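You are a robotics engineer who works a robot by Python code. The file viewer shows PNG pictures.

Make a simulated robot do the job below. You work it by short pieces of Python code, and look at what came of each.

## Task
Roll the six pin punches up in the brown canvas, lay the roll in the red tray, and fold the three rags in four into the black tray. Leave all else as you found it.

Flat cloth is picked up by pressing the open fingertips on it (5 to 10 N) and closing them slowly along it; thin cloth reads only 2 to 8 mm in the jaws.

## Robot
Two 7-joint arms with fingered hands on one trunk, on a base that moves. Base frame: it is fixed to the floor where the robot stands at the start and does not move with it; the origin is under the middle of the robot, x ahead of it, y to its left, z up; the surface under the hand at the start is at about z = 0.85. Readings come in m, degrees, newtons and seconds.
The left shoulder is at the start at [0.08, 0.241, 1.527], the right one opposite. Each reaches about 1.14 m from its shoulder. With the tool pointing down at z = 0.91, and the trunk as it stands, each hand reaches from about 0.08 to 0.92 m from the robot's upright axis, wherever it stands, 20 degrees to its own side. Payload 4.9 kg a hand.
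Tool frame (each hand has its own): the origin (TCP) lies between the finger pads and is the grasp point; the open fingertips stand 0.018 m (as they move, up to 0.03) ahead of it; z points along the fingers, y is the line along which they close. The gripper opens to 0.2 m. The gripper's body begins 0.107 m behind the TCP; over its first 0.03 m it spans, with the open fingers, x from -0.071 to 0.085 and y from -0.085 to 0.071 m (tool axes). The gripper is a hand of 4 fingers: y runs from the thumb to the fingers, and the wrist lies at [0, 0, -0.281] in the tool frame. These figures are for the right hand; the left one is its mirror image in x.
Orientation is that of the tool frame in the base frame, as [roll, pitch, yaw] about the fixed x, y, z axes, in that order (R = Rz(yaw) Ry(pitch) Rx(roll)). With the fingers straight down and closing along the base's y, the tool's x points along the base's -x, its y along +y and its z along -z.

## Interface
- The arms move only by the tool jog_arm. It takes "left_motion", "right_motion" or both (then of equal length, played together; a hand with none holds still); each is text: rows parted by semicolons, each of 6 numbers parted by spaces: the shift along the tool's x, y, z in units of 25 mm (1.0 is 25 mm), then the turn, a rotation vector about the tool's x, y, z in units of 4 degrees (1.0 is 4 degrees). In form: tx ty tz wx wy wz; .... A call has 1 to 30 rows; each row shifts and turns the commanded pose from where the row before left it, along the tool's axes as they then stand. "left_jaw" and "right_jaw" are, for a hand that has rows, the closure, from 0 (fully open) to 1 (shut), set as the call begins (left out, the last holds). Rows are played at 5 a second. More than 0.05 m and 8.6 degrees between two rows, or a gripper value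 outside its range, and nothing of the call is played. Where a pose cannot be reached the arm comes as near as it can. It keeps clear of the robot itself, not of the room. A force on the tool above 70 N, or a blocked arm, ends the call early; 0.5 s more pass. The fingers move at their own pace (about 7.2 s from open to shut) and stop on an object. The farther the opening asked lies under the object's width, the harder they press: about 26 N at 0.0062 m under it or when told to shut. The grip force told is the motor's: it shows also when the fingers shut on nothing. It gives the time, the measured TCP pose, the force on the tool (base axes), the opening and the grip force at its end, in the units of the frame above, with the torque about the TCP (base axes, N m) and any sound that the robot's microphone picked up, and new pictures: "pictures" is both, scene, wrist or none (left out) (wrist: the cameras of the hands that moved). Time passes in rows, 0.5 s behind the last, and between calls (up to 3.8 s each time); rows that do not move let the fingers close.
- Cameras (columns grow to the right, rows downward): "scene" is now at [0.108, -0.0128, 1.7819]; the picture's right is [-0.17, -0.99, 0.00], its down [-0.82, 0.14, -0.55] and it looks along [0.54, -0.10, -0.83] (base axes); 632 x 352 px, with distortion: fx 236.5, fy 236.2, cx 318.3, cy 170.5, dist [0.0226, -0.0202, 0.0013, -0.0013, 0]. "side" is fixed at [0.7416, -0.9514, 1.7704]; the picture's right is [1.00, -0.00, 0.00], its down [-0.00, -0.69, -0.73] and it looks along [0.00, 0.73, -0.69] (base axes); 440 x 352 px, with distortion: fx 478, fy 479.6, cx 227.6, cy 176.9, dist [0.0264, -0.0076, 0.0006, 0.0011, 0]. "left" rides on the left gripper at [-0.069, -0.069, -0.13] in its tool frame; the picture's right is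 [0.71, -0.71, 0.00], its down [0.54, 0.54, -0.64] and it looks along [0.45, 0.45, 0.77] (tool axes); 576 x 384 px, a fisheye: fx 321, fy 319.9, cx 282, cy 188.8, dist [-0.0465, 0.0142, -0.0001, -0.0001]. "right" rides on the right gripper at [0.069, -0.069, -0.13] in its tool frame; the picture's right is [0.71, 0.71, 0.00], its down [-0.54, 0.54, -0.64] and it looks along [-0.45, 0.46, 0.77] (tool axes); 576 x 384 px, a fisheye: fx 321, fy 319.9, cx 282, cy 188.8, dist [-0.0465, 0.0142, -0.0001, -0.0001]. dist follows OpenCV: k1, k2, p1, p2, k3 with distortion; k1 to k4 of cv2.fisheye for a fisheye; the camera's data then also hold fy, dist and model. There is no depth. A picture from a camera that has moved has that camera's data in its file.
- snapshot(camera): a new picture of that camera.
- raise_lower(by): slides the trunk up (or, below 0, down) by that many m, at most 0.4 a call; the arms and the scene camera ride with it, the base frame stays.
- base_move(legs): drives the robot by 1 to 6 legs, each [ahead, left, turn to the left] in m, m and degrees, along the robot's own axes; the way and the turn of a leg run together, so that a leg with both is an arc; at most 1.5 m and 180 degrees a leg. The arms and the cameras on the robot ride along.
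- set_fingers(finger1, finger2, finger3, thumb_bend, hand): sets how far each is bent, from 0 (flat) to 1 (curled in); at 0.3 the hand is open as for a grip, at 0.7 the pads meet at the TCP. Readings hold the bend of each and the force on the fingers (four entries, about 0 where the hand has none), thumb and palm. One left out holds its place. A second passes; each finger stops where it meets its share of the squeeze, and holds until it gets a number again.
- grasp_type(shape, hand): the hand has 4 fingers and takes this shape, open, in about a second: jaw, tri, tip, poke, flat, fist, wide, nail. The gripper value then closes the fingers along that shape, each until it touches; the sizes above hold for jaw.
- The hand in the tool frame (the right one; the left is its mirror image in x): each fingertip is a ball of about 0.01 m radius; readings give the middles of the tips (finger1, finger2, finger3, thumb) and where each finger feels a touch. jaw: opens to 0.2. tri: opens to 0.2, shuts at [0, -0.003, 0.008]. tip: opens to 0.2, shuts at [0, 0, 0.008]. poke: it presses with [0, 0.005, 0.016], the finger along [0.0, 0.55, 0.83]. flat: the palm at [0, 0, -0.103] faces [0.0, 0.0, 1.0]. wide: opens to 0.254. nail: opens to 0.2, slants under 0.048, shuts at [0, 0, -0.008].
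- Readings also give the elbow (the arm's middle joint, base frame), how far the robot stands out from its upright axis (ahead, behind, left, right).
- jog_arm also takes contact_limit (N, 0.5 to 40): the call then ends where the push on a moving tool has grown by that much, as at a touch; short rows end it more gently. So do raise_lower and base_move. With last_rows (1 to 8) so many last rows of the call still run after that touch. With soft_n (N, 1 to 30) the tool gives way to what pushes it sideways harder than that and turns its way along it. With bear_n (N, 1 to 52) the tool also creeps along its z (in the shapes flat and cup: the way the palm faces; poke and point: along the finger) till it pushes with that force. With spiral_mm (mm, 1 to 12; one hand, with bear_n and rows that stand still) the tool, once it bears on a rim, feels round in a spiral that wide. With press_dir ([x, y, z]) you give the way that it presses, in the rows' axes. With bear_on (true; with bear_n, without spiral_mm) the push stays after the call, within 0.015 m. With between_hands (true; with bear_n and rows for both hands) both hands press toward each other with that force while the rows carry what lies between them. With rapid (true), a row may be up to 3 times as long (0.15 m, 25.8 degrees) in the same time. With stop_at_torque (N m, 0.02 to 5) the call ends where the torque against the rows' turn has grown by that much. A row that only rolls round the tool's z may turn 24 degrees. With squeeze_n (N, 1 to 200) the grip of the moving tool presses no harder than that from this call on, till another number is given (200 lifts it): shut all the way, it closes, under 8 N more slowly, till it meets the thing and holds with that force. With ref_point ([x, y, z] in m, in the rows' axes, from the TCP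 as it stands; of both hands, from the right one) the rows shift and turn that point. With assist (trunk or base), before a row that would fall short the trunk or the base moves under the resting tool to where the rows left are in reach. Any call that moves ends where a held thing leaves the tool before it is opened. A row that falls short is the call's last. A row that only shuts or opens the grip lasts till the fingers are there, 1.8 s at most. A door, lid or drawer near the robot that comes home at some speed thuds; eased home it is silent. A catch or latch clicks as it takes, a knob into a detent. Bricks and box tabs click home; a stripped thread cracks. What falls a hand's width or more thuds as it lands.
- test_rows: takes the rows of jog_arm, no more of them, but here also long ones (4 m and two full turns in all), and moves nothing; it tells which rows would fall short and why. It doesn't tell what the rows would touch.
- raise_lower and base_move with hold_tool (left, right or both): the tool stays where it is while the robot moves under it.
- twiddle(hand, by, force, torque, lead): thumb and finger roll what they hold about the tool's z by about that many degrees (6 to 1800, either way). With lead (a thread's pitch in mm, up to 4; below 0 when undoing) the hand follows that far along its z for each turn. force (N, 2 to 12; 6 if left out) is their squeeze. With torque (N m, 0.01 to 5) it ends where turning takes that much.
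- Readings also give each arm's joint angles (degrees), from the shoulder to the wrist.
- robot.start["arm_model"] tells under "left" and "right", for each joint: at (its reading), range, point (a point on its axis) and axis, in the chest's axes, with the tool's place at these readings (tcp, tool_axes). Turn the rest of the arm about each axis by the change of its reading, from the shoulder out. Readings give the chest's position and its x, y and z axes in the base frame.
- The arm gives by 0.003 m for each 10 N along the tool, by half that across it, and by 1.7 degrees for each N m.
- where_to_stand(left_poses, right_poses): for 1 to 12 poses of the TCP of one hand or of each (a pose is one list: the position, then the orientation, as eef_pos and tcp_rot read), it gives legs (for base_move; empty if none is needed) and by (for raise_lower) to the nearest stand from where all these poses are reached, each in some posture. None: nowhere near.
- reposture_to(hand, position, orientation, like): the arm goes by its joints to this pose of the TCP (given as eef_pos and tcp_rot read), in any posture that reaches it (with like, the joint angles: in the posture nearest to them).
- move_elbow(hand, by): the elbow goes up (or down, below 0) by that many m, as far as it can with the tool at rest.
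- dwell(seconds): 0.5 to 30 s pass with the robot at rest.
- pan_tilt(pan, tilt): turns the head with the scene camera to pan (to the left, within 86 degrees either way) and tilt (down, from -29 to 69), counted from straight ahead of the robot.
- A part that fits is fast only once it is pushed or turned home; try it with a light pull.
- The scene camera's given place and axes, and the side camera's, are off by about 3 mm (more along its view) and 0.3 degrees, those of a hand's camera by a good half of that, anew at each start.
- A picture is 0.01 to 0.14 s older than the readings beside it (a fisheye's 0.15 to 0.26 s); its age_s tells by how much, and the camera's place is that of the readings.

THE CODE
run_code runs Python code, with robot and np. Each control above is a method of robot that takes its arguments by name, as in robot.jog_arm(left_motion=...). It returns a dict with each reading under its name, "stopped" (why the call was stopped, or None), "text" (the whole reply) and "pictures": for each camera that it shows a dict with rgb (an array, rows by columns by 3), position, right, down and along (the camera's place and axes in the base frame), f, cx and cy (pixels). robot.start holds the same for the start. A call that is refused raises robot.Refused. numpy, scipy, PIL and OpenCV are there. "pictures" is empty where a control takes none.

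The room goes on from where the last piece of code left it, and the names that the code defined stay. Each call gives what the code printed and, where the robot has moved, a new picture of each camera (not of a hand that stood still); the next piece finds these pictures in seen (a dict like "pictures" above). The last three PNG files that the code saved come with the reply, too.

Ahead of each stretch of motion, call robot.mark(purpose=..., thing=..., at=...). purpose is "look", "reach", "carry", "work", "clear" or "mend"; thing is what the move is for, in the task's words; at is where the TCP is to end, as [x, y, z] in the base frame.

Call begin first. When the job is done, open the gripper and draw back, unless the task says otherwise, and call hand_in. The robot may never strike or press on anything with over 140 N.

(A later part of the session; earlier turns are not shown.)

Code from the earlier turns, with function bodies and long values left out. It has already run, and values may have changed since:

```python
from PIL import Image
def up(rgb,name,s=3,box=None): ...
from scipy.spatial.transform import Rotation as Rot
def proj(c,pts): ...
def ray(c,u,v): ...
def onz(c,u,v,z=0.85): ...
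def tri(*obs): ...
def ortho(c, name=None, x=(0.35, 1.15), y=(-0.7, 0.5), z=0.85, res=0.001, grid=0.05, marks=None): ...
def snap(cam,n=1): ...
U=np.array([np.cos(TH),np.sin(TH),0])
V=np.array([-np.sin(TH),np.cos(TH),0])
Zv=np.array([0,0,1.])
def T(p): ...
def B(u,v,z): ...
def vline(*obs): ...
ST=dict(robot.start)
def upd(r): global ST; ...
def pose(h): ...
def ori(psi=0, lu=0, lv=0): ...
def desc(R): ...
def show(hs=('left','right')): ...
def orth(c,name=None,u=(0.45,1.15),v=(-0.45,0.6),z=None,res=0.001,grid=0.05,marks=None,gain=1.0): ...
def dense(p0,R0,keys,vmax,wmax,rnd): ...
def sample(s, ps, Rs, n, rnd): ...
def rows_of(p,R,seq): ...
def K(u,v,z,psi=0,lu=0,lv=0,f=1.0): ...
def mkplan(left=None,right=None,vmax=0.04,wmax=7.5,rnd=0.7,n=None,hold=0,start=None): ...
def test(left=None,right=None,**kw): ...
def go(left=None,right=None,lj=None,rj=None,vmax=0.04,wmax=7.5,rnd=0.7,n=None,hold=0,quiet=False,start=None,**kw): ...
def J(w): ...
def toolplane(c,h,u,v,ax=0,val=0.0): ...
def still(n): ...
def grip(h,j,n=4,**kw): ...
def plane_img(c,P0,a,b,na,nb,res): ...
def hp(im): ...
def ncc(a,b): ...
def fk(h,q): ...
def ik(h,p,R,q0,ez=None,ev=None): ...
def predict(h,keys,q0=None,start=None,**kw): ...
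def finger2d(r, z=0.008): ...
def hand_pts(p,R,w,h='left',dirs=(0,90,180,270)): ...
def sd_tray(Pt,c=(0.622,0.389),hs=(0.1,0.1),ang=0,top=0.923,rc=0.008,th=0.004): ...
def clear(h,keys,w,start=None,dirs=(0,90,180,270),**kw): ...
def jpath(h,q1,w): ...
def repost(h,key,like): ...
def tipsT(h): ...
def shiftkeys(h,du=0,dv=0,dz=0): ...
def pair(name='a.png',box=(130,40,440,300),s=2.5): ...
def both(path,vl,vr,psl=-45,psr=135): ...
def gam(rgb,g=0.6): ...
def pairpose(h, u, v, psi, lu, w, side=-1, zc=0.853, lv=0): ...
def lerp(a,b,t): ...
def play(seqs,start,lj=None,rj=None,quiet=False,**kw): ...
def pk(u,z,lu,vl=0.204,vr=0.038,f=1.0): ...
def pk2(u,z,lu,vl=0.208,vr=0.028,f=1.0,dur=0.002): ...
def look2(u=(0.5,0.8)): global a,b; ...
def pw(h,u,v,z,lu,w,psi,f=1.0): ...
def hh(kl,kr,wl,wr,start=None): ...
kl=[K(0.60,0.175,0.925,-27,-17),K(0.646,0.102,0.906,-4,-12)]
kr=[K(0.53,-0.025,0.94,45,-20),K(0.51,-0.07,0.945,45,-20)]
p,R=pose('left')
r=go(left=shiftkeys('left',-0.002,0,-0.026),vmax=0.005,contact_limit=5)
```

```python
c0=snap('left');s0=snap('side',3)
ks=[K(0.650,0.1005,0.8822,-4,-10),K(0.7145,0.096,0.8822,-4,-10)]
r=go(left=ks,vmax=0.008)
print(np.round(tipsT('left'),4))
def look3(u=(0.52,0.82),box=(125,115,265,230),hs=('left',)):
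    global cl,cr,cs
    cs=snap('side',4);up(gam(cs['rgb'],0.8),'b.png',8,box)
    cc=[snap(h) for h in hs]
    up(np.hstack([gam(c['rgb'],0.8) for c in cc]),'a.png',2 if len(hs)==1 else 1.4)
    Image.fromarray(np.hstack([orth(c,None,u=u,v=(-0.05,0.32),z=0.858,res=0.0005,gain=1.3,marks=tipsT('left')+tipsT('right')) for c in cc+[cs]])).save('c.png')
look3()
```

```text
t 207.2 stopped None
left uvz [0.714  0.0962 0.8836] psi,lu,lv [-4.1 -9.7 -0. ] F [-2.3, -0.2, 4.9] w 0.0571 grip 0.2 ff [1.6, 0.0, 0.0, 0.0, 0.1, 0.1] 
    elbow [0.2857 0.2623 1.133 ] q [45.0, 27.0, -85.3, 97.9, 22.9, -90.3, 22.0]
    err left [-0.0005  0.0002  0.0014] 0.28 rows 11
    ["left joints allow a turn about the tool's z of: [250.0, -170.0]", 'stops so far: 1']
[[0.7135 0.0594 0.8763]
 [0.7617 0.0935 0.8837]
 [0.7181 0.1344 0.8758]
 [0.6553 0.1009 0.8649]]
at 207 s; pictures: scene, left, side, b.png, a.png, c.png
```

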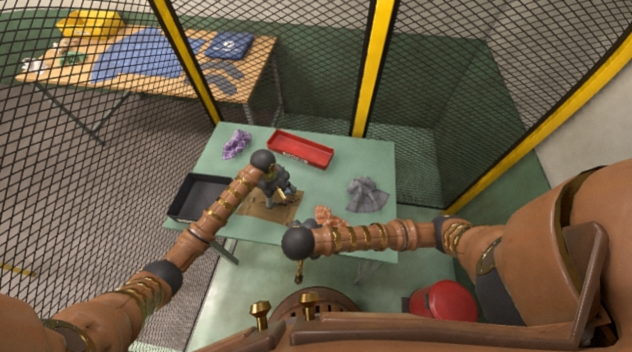

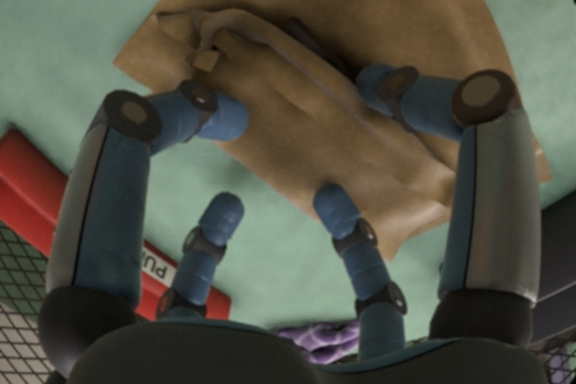

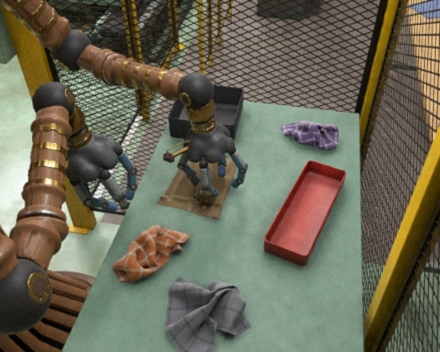

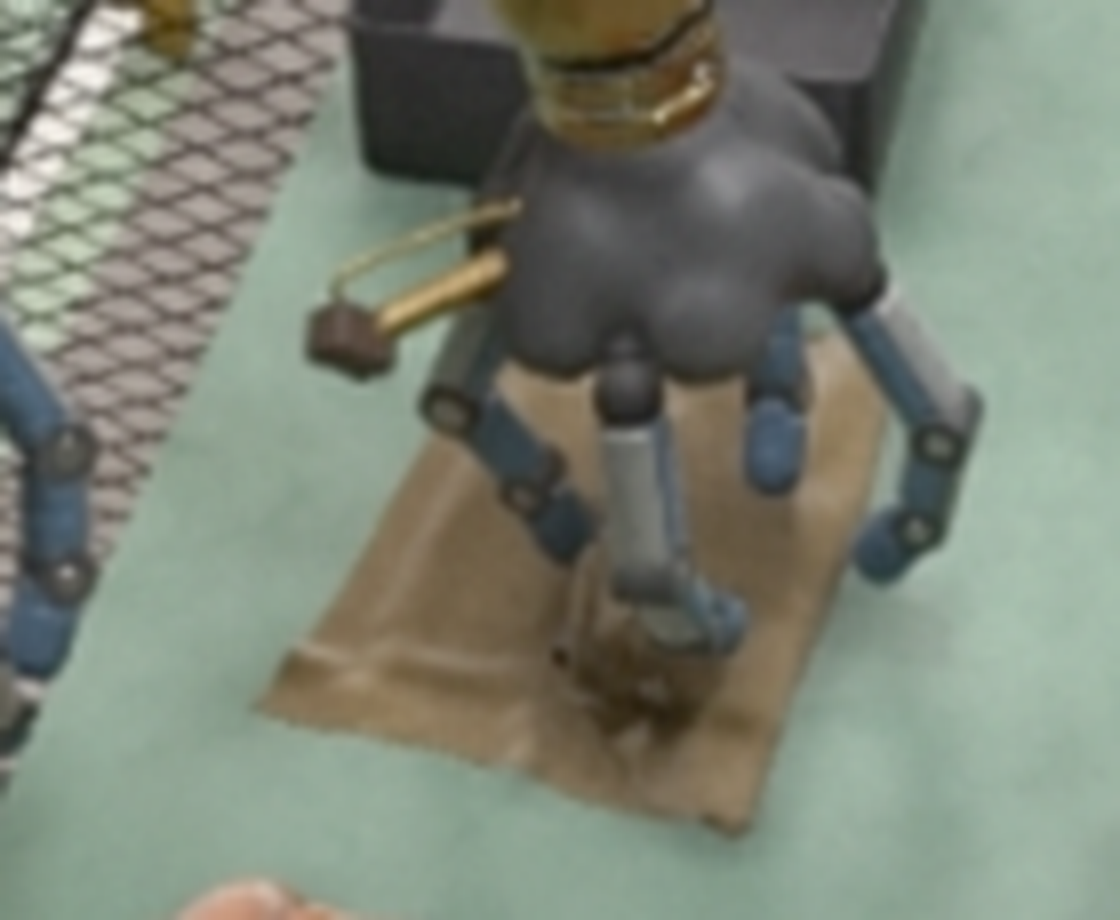

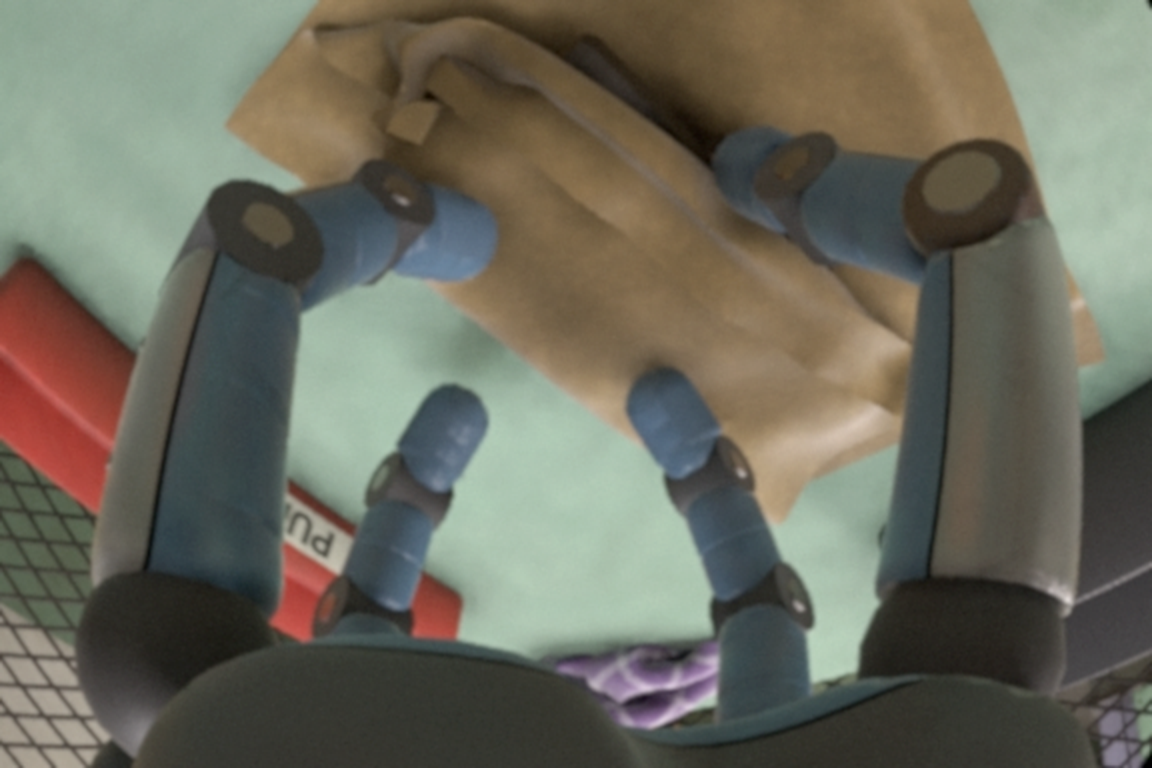

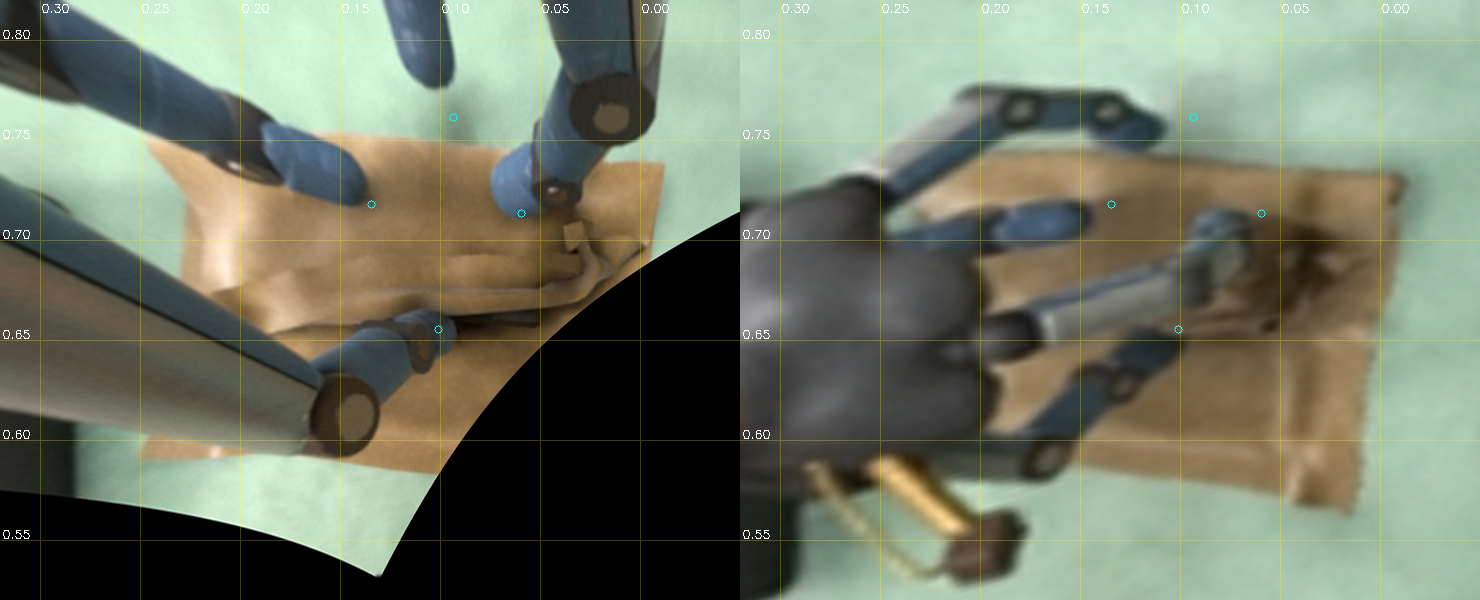

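```python
cl=snap('left',6);cr=snap('right',4)
up(gam(cl['rgb'],0.55),'a.png',5,(170,0,450,170))
up(gam(cr['rgb'],0.7),'b.png',4,(300,60,576,280))
cs=snap('side',8);up(gam(cs['rgb'],0.6),'c.png',14,(165,160,235,225))
for px in [(295,25),(320,48),(345,70)]: print(np.round(onz(cl,*px,0.859),4))
```

```text
[ 0.6586 -0.0647  0.859 ]
[ 0.6622 -0.0491  0.859 ]
[ 0.6649 -0.033   0.859 ]
at 207 s; pictures: a.png, b.png, c.png
```

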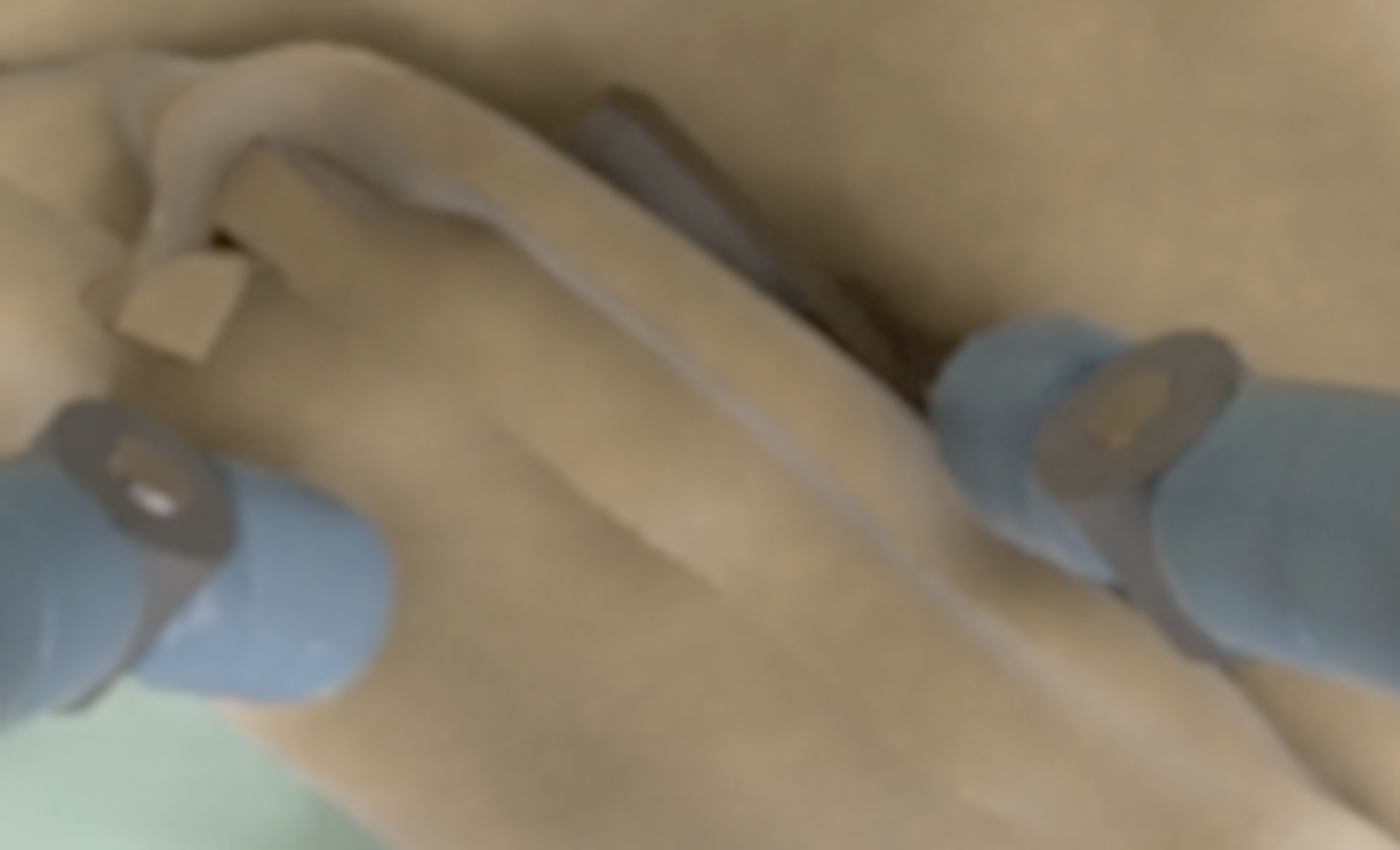

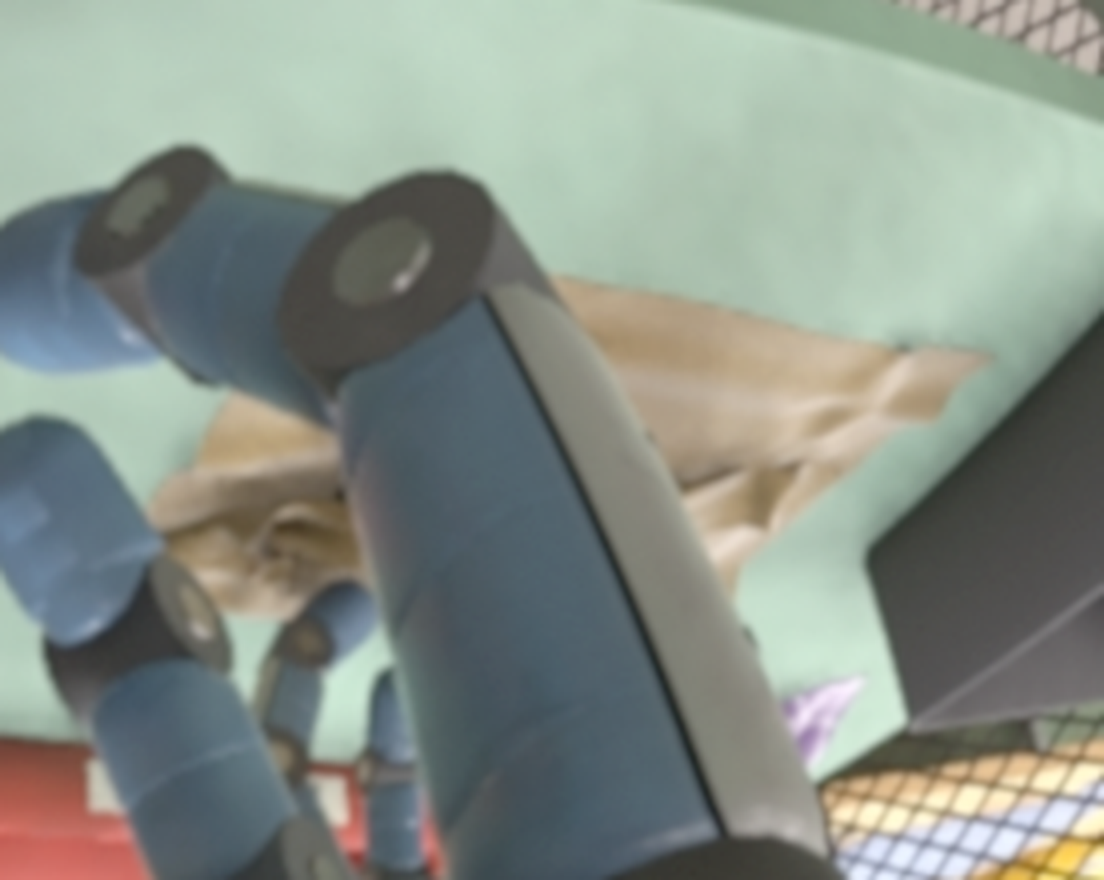

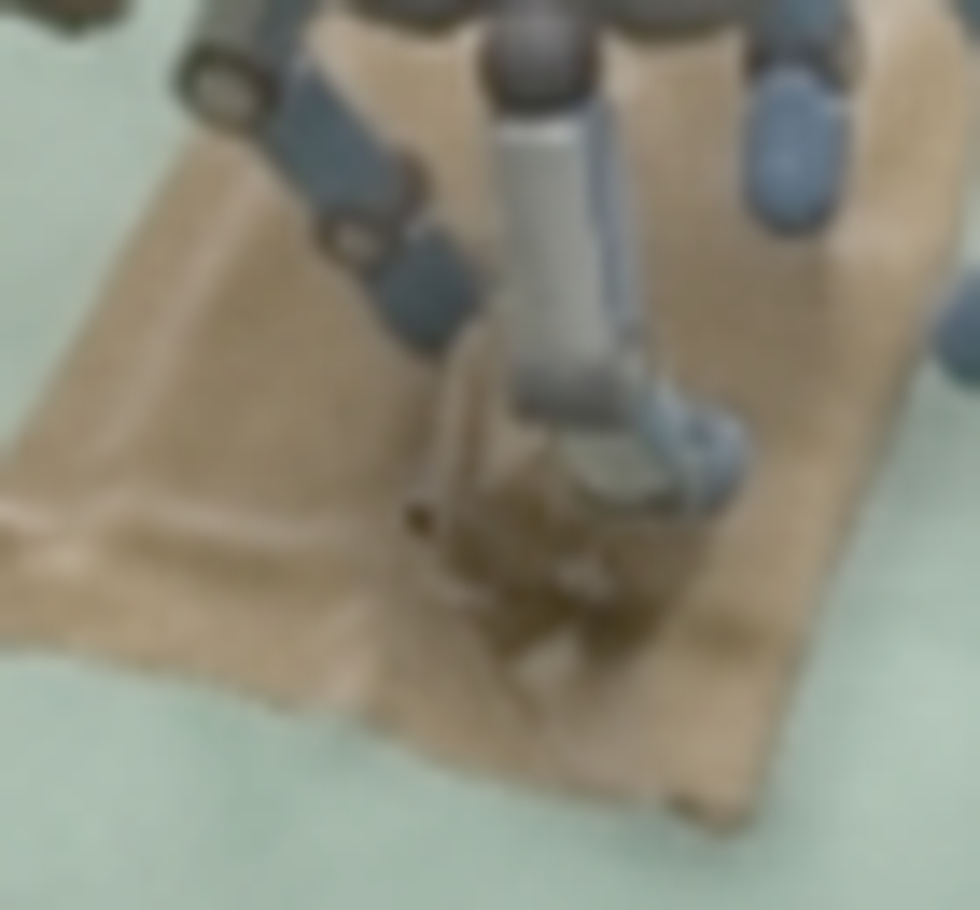

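```python
def ory(yaw,psi,lu): return Rot.from_euler('z',yaw,degrees=True)*ori(psi,lu)
def hp2(p,R,tips,h):
    pts=[];rad=[]
    for t in tips:
        r=np.hypot(t[0],t[1]);e=np.array([t[0],t[1],0])/r;F=finger2d(r,t[2])
        for i,rr in zip(range(3),(0.013,0.012,0.0105)):
            for s in np.linspace(0,1,7):
                q=F[i]*(1-s)+F[i+1]*s;pts.append(e*q[0]+Zv*q[1]);rad.append(rr)
        pts.append(e*0.048+Zv*-0.13);rad.append(0.028)
    pts.append(np.array([-0.069 if h=='left' else 0.069,-0.069,-0.135]));rad.append(0.022)
    for z in (-0.17,-0.2,-0.24,-0.281): pts.append(Zv*z);rad.append(0.05)
    W=p+R.apply(np.array(pts));return np.c_[W@U,W@V,W[:,2]],np.array(rad)
def tips_w(w): r=w/2+0.01;return np.array([[r,0,.008],[0,r,.008],[-r,0,.008],[0,-r,.008]])
def dist2(A,Bq): return (np.linalg.norm(A[0][:,None]-Bq[0][None],axis=2)-A[1][:,None]-Bq[1][None]).min()
def pairR(u,v,zc,R,w,f=1.0):
    tips=R.apply(tips_w(w));idx=np.argsort(tips[:,2])[:2];return (B(u,v,zc)-tips[idx].mean(0),R,f)
RR=ory(20,45,-45)
KL=K(0.713,0.097,0.8718,-4,0)
tl=np.array([[-0.145,0,-0.015],[0,0.047,.008],[0.145,0,-0.015],[0,-0.06,.008]])
kr=[pairR(0.56,0.02,0.915,ory(14,45,-38),0.004),pairR(0.598,0.095,0.875,RR,0.004),pairR(0.598,0.095,0.861,RR,0.004)]
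A=hp2(KL[0],KL[1],tl,'left')
print([round(dist2(A,hp2(p,R,tips_w(0.004),'right'))*1000) for p,R in mkplan(None,kr)['right'][1]])
test(left=[KL],right=kr);q=predict('right',kr);clear('right',kr,0.004)
ql=predict('left',[KL])
print([np.round(T(x),3) for x in fk('right',q)[2]]);print([np.round(T(x),3) for x in fk('left',ql)[2]])
```

```text
[81, 67, 57, 54, 32, 19, 5, 2]
8 rows: every row is in reach
left fingertips at the last pose, as now bent (base frame): [[0.712, -0.068, 0.863], [0.765, -0.043, 0.863], [0.729, 0.005, 0.862], [0.661, -0.017, 0.862]]
right fingertips at the last pose, as now bent (base frame): [[0.598, 0.002, 0.856], [0.62, 0.006, 0.878], [0.625, -0.025, 0.878], [0.603, -0.029, 0.856]]
right pred elbow v range -0.4624 -0.3596 end [ 0.5397 -0.3596  1.1495] q [  26.   34. -118.  101.  -15.  -87.   50.] maxerr 0.0
right clearance mm black,red,table,lfence,bfence [ 1.428e+02  2.701e+02 -5.000e-01  4.184e+02  5.066e+02] at rows [7 7 7 7 7]
left pred elbow v range 0.2643 0.2656 end [0.3338 0.2652 1.1553] q [ 34.  32. -78.  88.  32. -95.  23.] maxerr 0.0
[array([ 0.3  , -0.361,  1.64 ]), array([ 0.301, -0.361,  1.53 ]), array([ 0.376, -0.372,  1.419]), array([ 0.54, -0.36,  1.15]), array([ 0.513, -0.233,  1.1  ]), array([0.412, 0.027, 1.071]), array([0.458, 0.044, 1.022])]
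[array([0.151, 0.097, 1.64 ]), array([0.151, 0.097, 1.53 ]), array([0.195, 0.153, 1.416]), array([0.334, 0.265, 1.155]), array([0.464, 0.224, 1.13 ]), array([0.713, 0.097, 1.152]), array([0.713, 0.097, 1.082])]
at 207 s; pictures: scene, side
```

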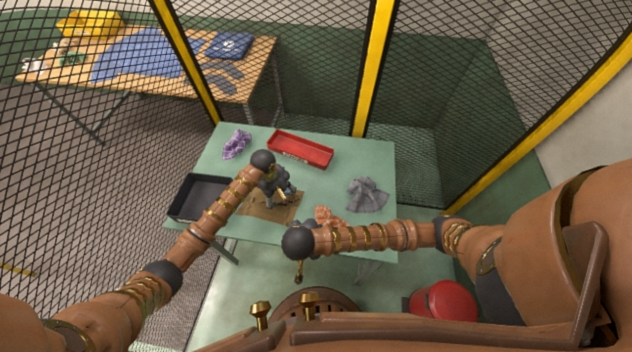

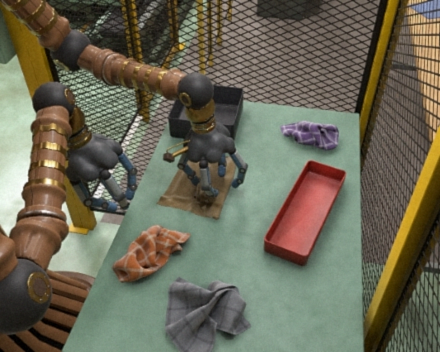

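```python
A0=hp2(*pose('left'),np.array(ST['left_fingertips']),'left')
for yaw,lu,u,v in [(20,-45,0.595,0.08),(20,-52,0.596,0.085),(25,-52,0.596,0.07),(10,-52,0.598,0.10),(20,-56,0.596,0.085),(30,-52,0.595,0.065)]:
    k=pairR(u,v,0.861,ory(yaw,45,lu),0.004);Bq=hp2(k[0],k[1],tips_w(0.004),'right')
    d=np.linalg.norm(A0[0][:,None]-Bq[0][None],axis=2)-A0[1][:,None]-Bq[1][None];i,j=np.unravel_index(d.argmin(),d.shape)
    low=(Bq[0][:,2]-Bq[1]);m=np.argsort(low)[:4]
    print(yaw,lu,u,v,'now',round(d.min()*1000),np.round(A0[0][i],3),np.round(Bq[0][j],3),'lean0',round(dist2(A,Bq)*1000),'lowest',m,np.round(low[m],4))
```

```text
20 -45 0.595 0.08 now 9 [0.632 0.102 0.88 ] [0.603 0.092 0.873] lean0 9 lowest [20 86 85 19] [0.8505 0.8505 0.8515 0.8515]
20 -52 0.596 0.085 now 8 [0.632 0.102 0.88 ] [0.603 0.097 0.874] lean0 8 lowest [20 86 85 19] [0.8505 0.8505 0.8509 0.8509]
25 -52 0.596 0.07 now 14 [0.632 0.102 0.88 ] [0.602 0.082 0.874] lean0 15 lowest [20 86 85 19] [0.8505 0.8505 0.8509 0.8509]
10 -52 0.598 0.1 now 2 [0.632 0.102 0.88 ] [0.61  0.093 0.874] lean0 3 lowest [20 86 85 19] [0.8505 0.8505 0.8509 0.8509]
20 -56 0.596 0.085 now 8 [0.632 0.102 0.88 ] [0.602 0.096 0.875] lean0 9 lowest [88 13 79 12] [0.8451 0.8499 0.8499 0.8501]
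30 -52 0.595 0.065 now 18 [0.632 0.102 0.88 ] [0.6   0.078 0.874] lean0 19 lowest [20 86 85 19] [0.8505 0.8505 0.8509 0.8509]
at 207 s; pictures: none, as the robot has not moved
```

```python
w=0.004
kr=[pairR(0.555,0.01,0.915,ory(14,45,-38),w),pairR(0.594,0.077,0.878,RR,w),pairR(0.596,0.078,0.866,RR,w,0.3),pairR(0.596,0.078,0.8595,RR,w,0.12)]
robot.mark(purpose='reach',thing='brown canvas',at=[float(x) for x in kr[-1][0]])
r=go(right=kr,rj=J(w),rnd=0.5);print(np.round(tipsT('right'),4))
if not r['stopped'] and ST['right_force'][2]>2:
    k2=pairR(0.578,0.079,0.8595,RR,w)
    robot.mark(purpose='work',thing='brown canvas',at=[float(x) for x in k2[0]])
    r=go(right=[k2],start={'right':kr[-1][:2]},vmax=0.008);print(np.round(tipsT('right'),4))
look3(hs=('left','right'))
```

```text
t 209.4 stopped None
right uvz [0.5965 0.0784 0.8726] psi,lu,lv [ 64.8 -42.5 -15.4] F [-1.6, -0.8, 3.6] w 0.005 grip 0.1 ff [0.1, 0.1, 0.0, 0.2, 3.7, 0.0] 
    elbow [ 0.5418 -0.3752  1.149 ] q [30.0, 34.5, -122.1, 103.5, -16.5, -87.5, 50.8]
    err right [0.0002 0.0003 0.0014] 0.25 rows 9
    ["right joints allow a turn about the tool's z of: [150.0, -280.0]", 'stops so far: 1']
[[0.5941 0.0877 0.861 ]
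 [0.6054 0.0911 0.8732]
 [0.612  0.0746 0.8725]
 [0.599  0.0706 0.8613]]
Traceback (most recent call last):
  File "code86", line 5, in <module>
    if not r['stopped'] and ST['right_force'][2]>2:
                            ~~^^^^^^^^^^^^^^^
KeyError: 'right_force'
at 209 s; pictures: scene, right, side
```

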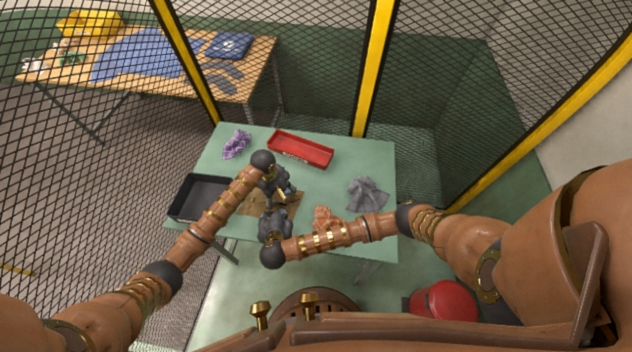

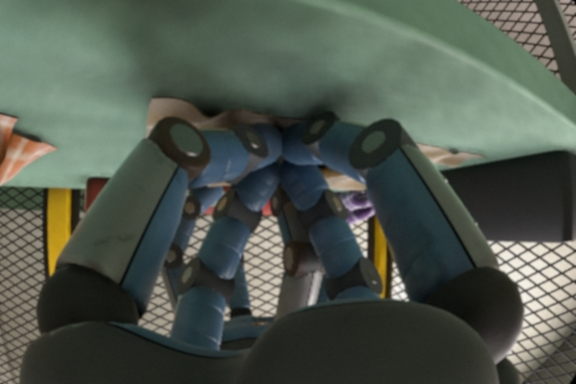

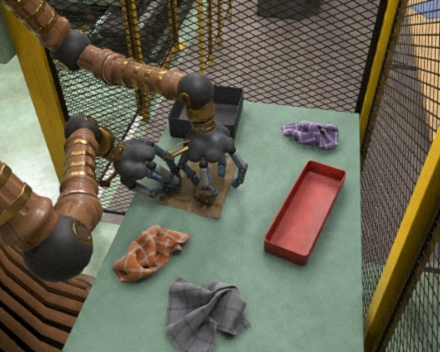

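```python
print([k for k in ST if k.startswith('right')])
look3(hs=('left','right'))
cr=snap('right',4);up(gam(cr['rgb'],0.7),'a.png',4,(120,60,500,220))
```

```text
['right_eef_pos', 'right_tcp_rot', 'right_wrist_force', 'right_torque', 'right_gripper_width', 'right_finger_force', 'right_shape', 'right_bend', 'right_finger forces', 'right_fingertips', 'right_joint angles', 'right_elbow', "right joints allow a turn about the tool's z of", 'right_touch', 'right_mean force']
at 209 s; pictures: b.png, a.png
```

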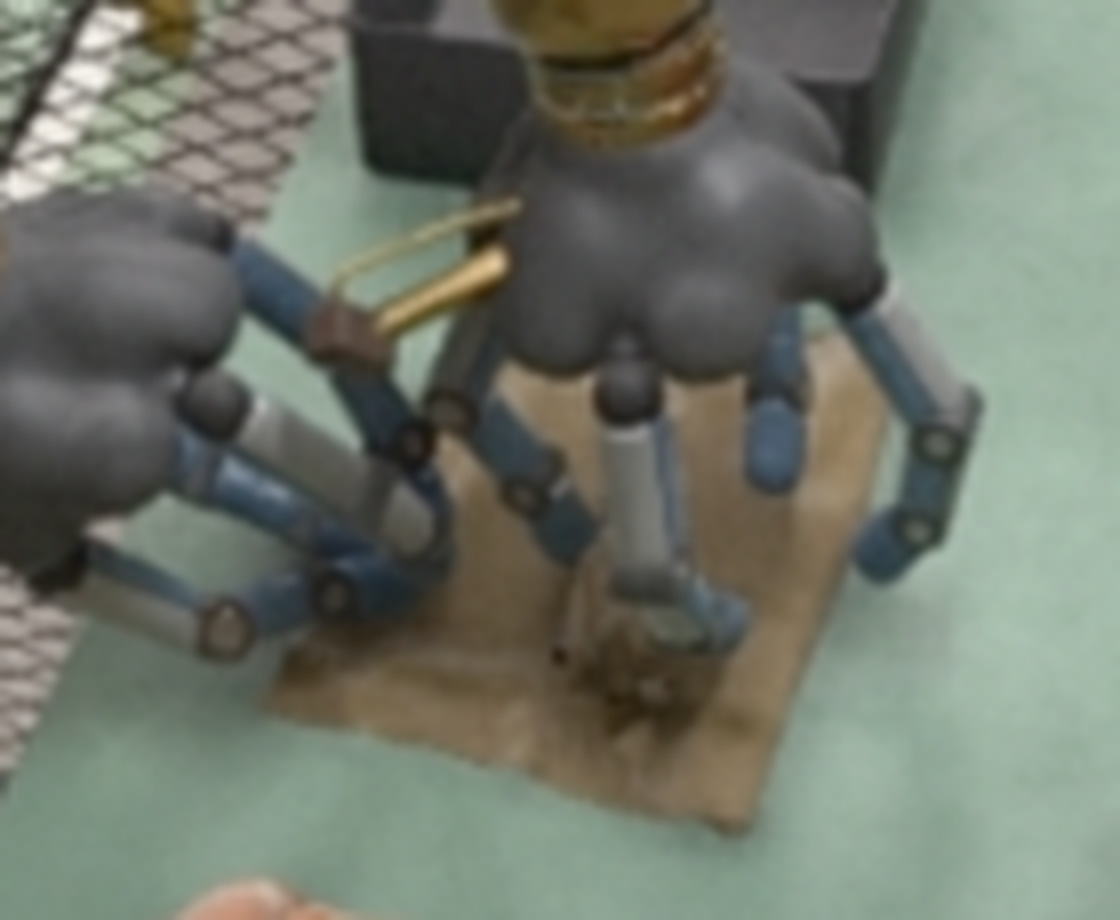

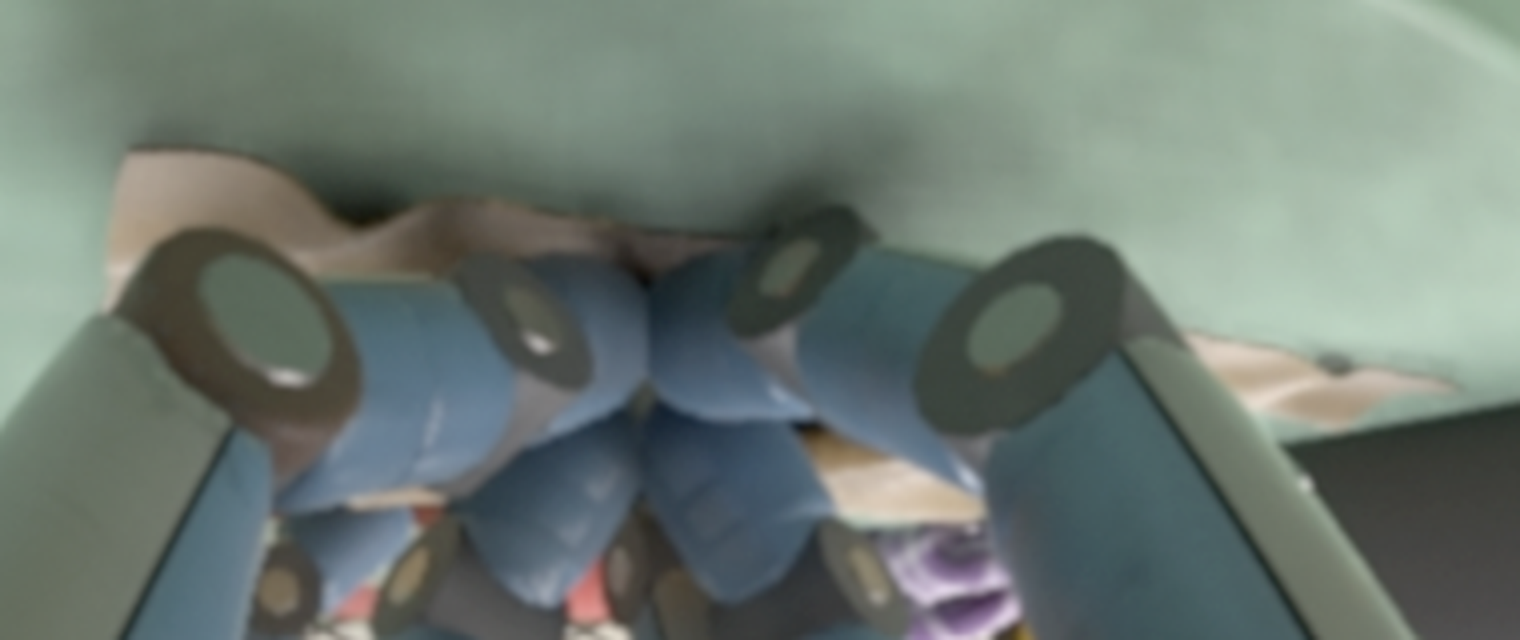

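```python
k2=pairR(0.577,0.079,0.8595,RR,w)
robot.mark(purpose='work',thing='brown canvas',at=[float(x) for x in k2[0]])
r=go(right=[k2],start={'right':kr[-1][:2]},vmax=0.008);print(np.round(tipsT('right'),4))
look3(hs=('left','right'))
```

```text
t 210.9 stopped None
right uvz [0.5791 0.0791 0.873 ] psi,lu,lv [ 64.8 -42.6 -15.4] F [2.0, 1.0, 4.4] w 0.0036 grip 0.0 ff [0.1, 0.0, 0.0, 0.0, 5.0, 0.1] 
    elbow [ 0.534  -0.3715  1.144 ] q [29.4, 33.4, -122.7, 104.0, -17.6, -89.1, 51.2]
    err right [ 0.0018 -0.      0.0018] 0.36 rows 5
    ["right joints allow a turn about the tool's z of: [140.0, -280.0]", 'stops so far: 1']
[[0.5759 0.0871 0.8612]
 [0.588  0.0918 0.8736]
 [0.5946 0.0752 0.8729]
 [0.5816 0.0713 0.8617]]
at 211 s; pictures: scene, right, side, b.png, a.png
```

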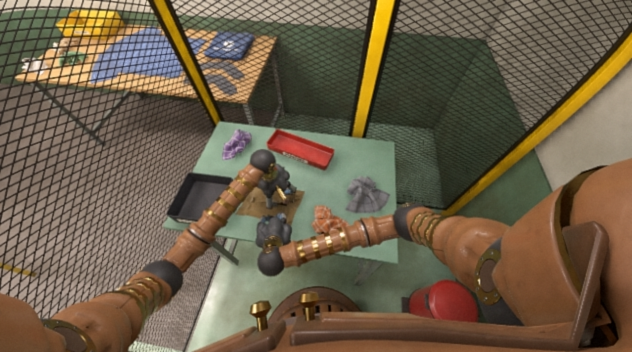

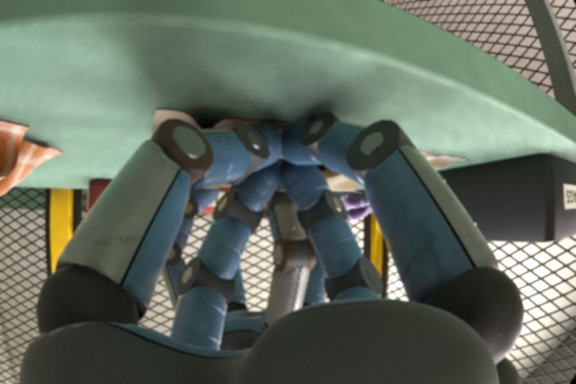

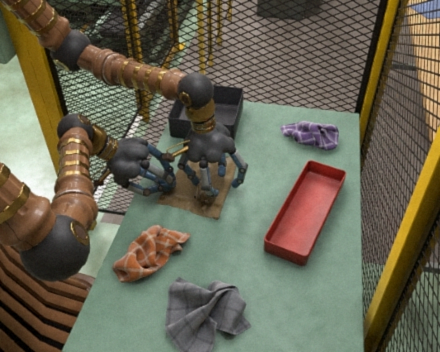

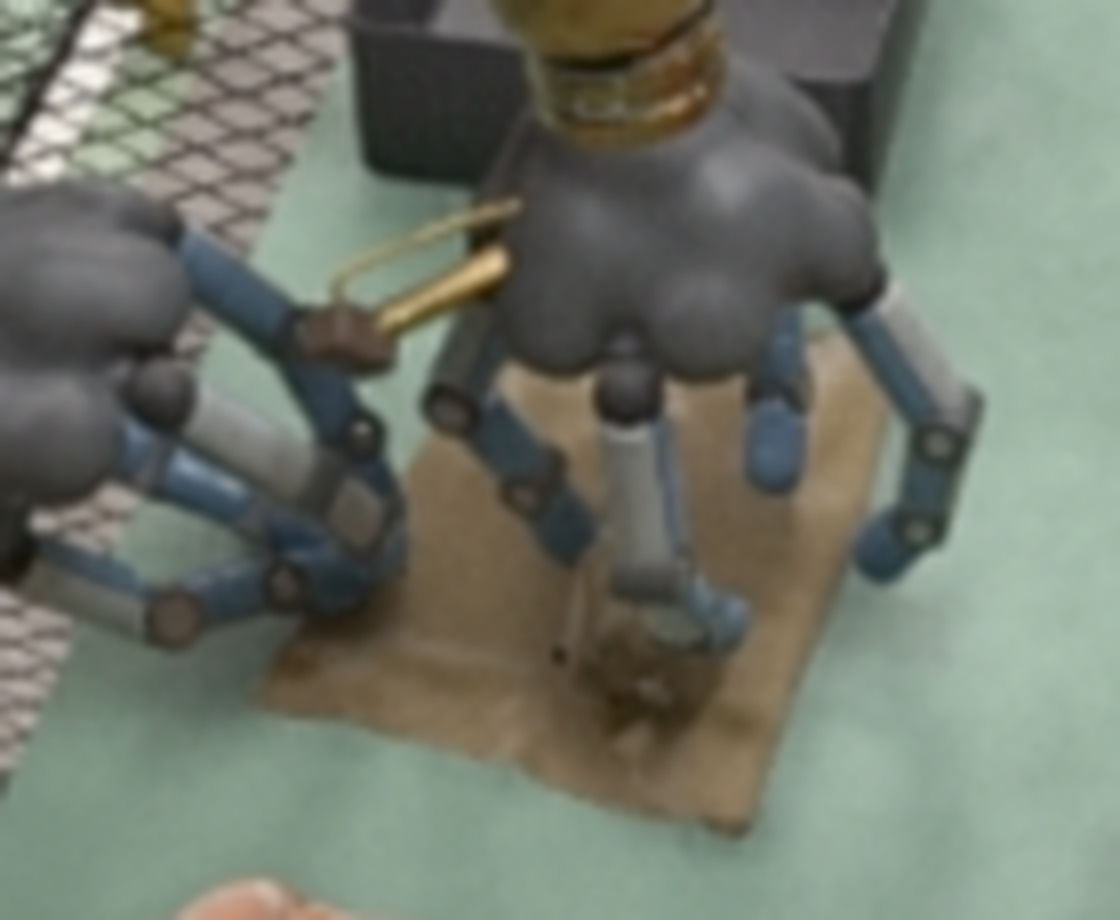

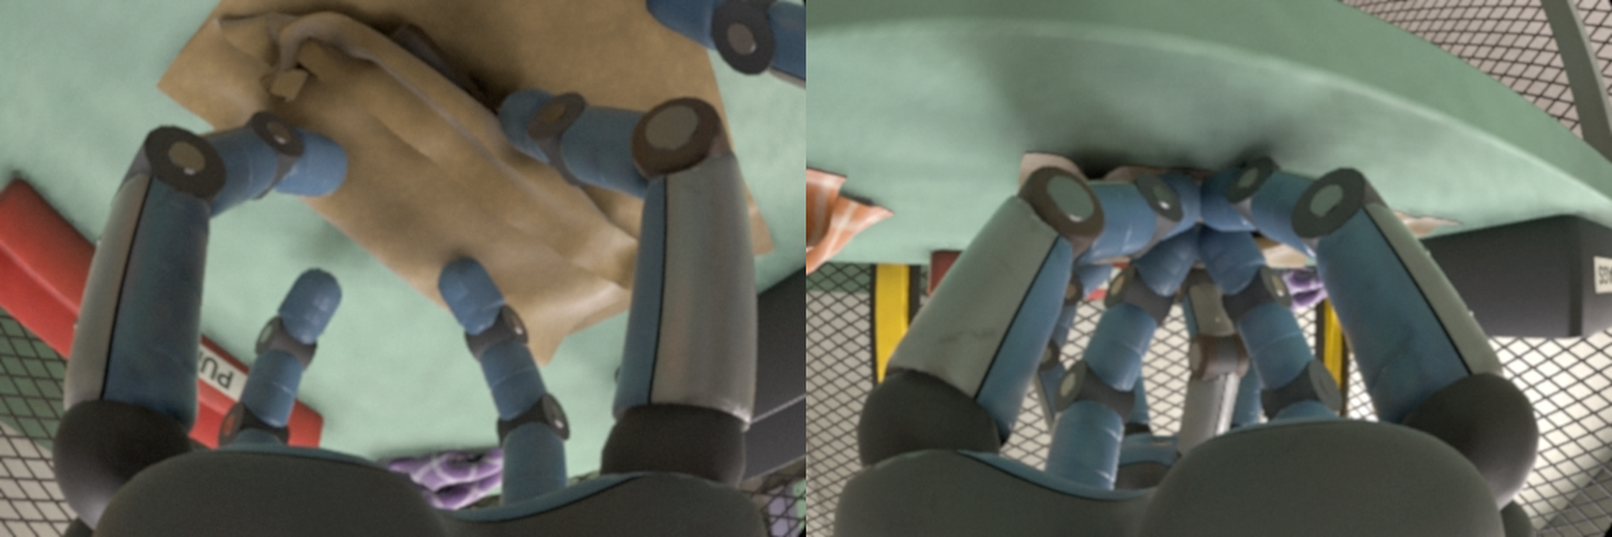

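```python
for yaw,lu,u,v in [(20,-32,0.592,0.079),(20,-35,0.592,0.079),(12,-33,0.592,0.085),(5,-33,0.592,0.095),(0,-33,0.592,0.10),(20,-35,0.59,0.07)]:
    k=pairR(u,v,0.861,ory(yaw,45,lu),0.004);Bq=hp2(k[0],k[1],tips_w(0.004),'right')
    d=np.linalg.norm(A[0][:,None]-Bq[0][None],axis=2)-A[1][:,None]-Bq[1][None];i,j=np.unravel_index(d.argmin(),d.shape)
    print(yaw,lu,u,v,'lean0',round(d.min()*1000),np.round(A[0][i],3),np.round(Bq[0][j],3),'now',round(dist2(A0,Bq)*1000),'wrist',np.round(Bq[0][-1],3))
cs=snap('side',6);Image.fromarray(orth(cs,None,u=(0.52,0.8),v=(-0.05,0.32),z=0.853,res=0.0004,gain=1.3,marks=tipsT('left')+tipsT('right'))).save('c.png')
print(ST['right_touch'])
```

```text
20 -32 0.592 0.079 lean0 9 [0.632 0.103 0.882] [0.601 0.096 0.879] now 0 wrist [0.455 0.029 1.111]
20 -35 0.592 0.079 lean0 10 [0.632 0.103 0.882] [0.6   0.096 0.879] now 7 wrist [0.443 0.025 1.103]
12 -33 0.592 0.085 lean0 7 [0.632 0.103 0.882] [0.603 0.101 0.879] now 4 wrist [0.445 0.054 1.108]
5 -33 0.592 0.095 lean0 6 [0.632 0.103 0.882] [0.605 0.109 0.879] now 5 wrist [0.442 0.082 1.108]
0 -33 0.592 0.1 lean0 6 [0.632 0.103 0.882] [0.606 0.111 0.875] now 5 wrist [0.442 0.1   1.108]
20 -35 0.59 0.07 lean0 14 [0.631 0.103 0.896] [0.594 0.095 0.897] now 9 wrist [0.441 0.016 1.103]
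[None, None, None, [0.0043, -0.0097, 0.0141]]
at 211 s; pictures: c.png
```

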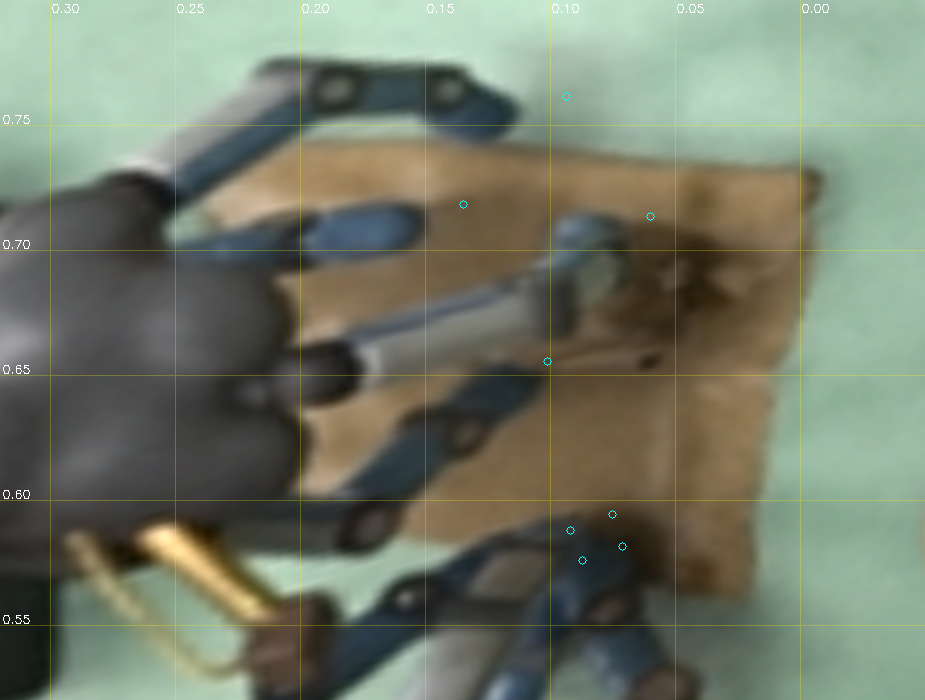

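```python
robot.mark(purpose='work',thing='pin punches',at=[float(x) for x in KL[0]])
go(left=[K(0.713,0.0962,0.887,-4,-9.7)],start={'left':ks[-1][:2]},rnd=0.3,quiet=True)
r=upd(robot.set_fingers(finger1=0.1,finger3=0.1,hand='left'));print(ST['left_fingertips'],ST['left_bend'])
KL=K(0.712,0.097,0.8715,-4,0)
r=go(left=[K(0.712,0.0967,0.879,-4,-5),KL],vmax=0.006,wmax=4,rnd=0.5,contact_limit=7);print(np.round(tipsT('left'),4))
look3()
```

```text
[[-0.085, -0.0003, 0.0123], [0.0006, 0.0471, 0.008], [0.086, -0.0006, 0.0121], [-0.0001, -0.0601, 0.008]] [0.4, 0.55, 0.39, 0.5]
t 214.8 stopped None
left uvz [0.7126 0.0968 0.8723] psi,lu,lv [-4.  0. -0.] F [-0.5, -1.1, -0.4] w 0.1363 grip 0.0 ff [0.0, 0.0, 0.1, 0.0, 0.0, 0.0] 
    elbow [0.3291 0.2641 1.151 ] q [35.2, 31.1, -78.7, 89.7, 30.4, -95.5, 22.9]
    err left [ 0.0006 -0.0002  0.0008] 0.0 rows 4
    ["left joints allow a turn about the tool's z of: [220.0, -170.0]", 'stops so far: 1']
[[ 0.7032 -0.0415  0.8813]
 [ 0.7596  0.0941  0.8643]
 [ 0.7218  0.2364  0.8818]
 [ 0.6526  0.1009  0.8643]]
at 215 s; pictures: scene, left, side, b.png, a.png, c.png
```

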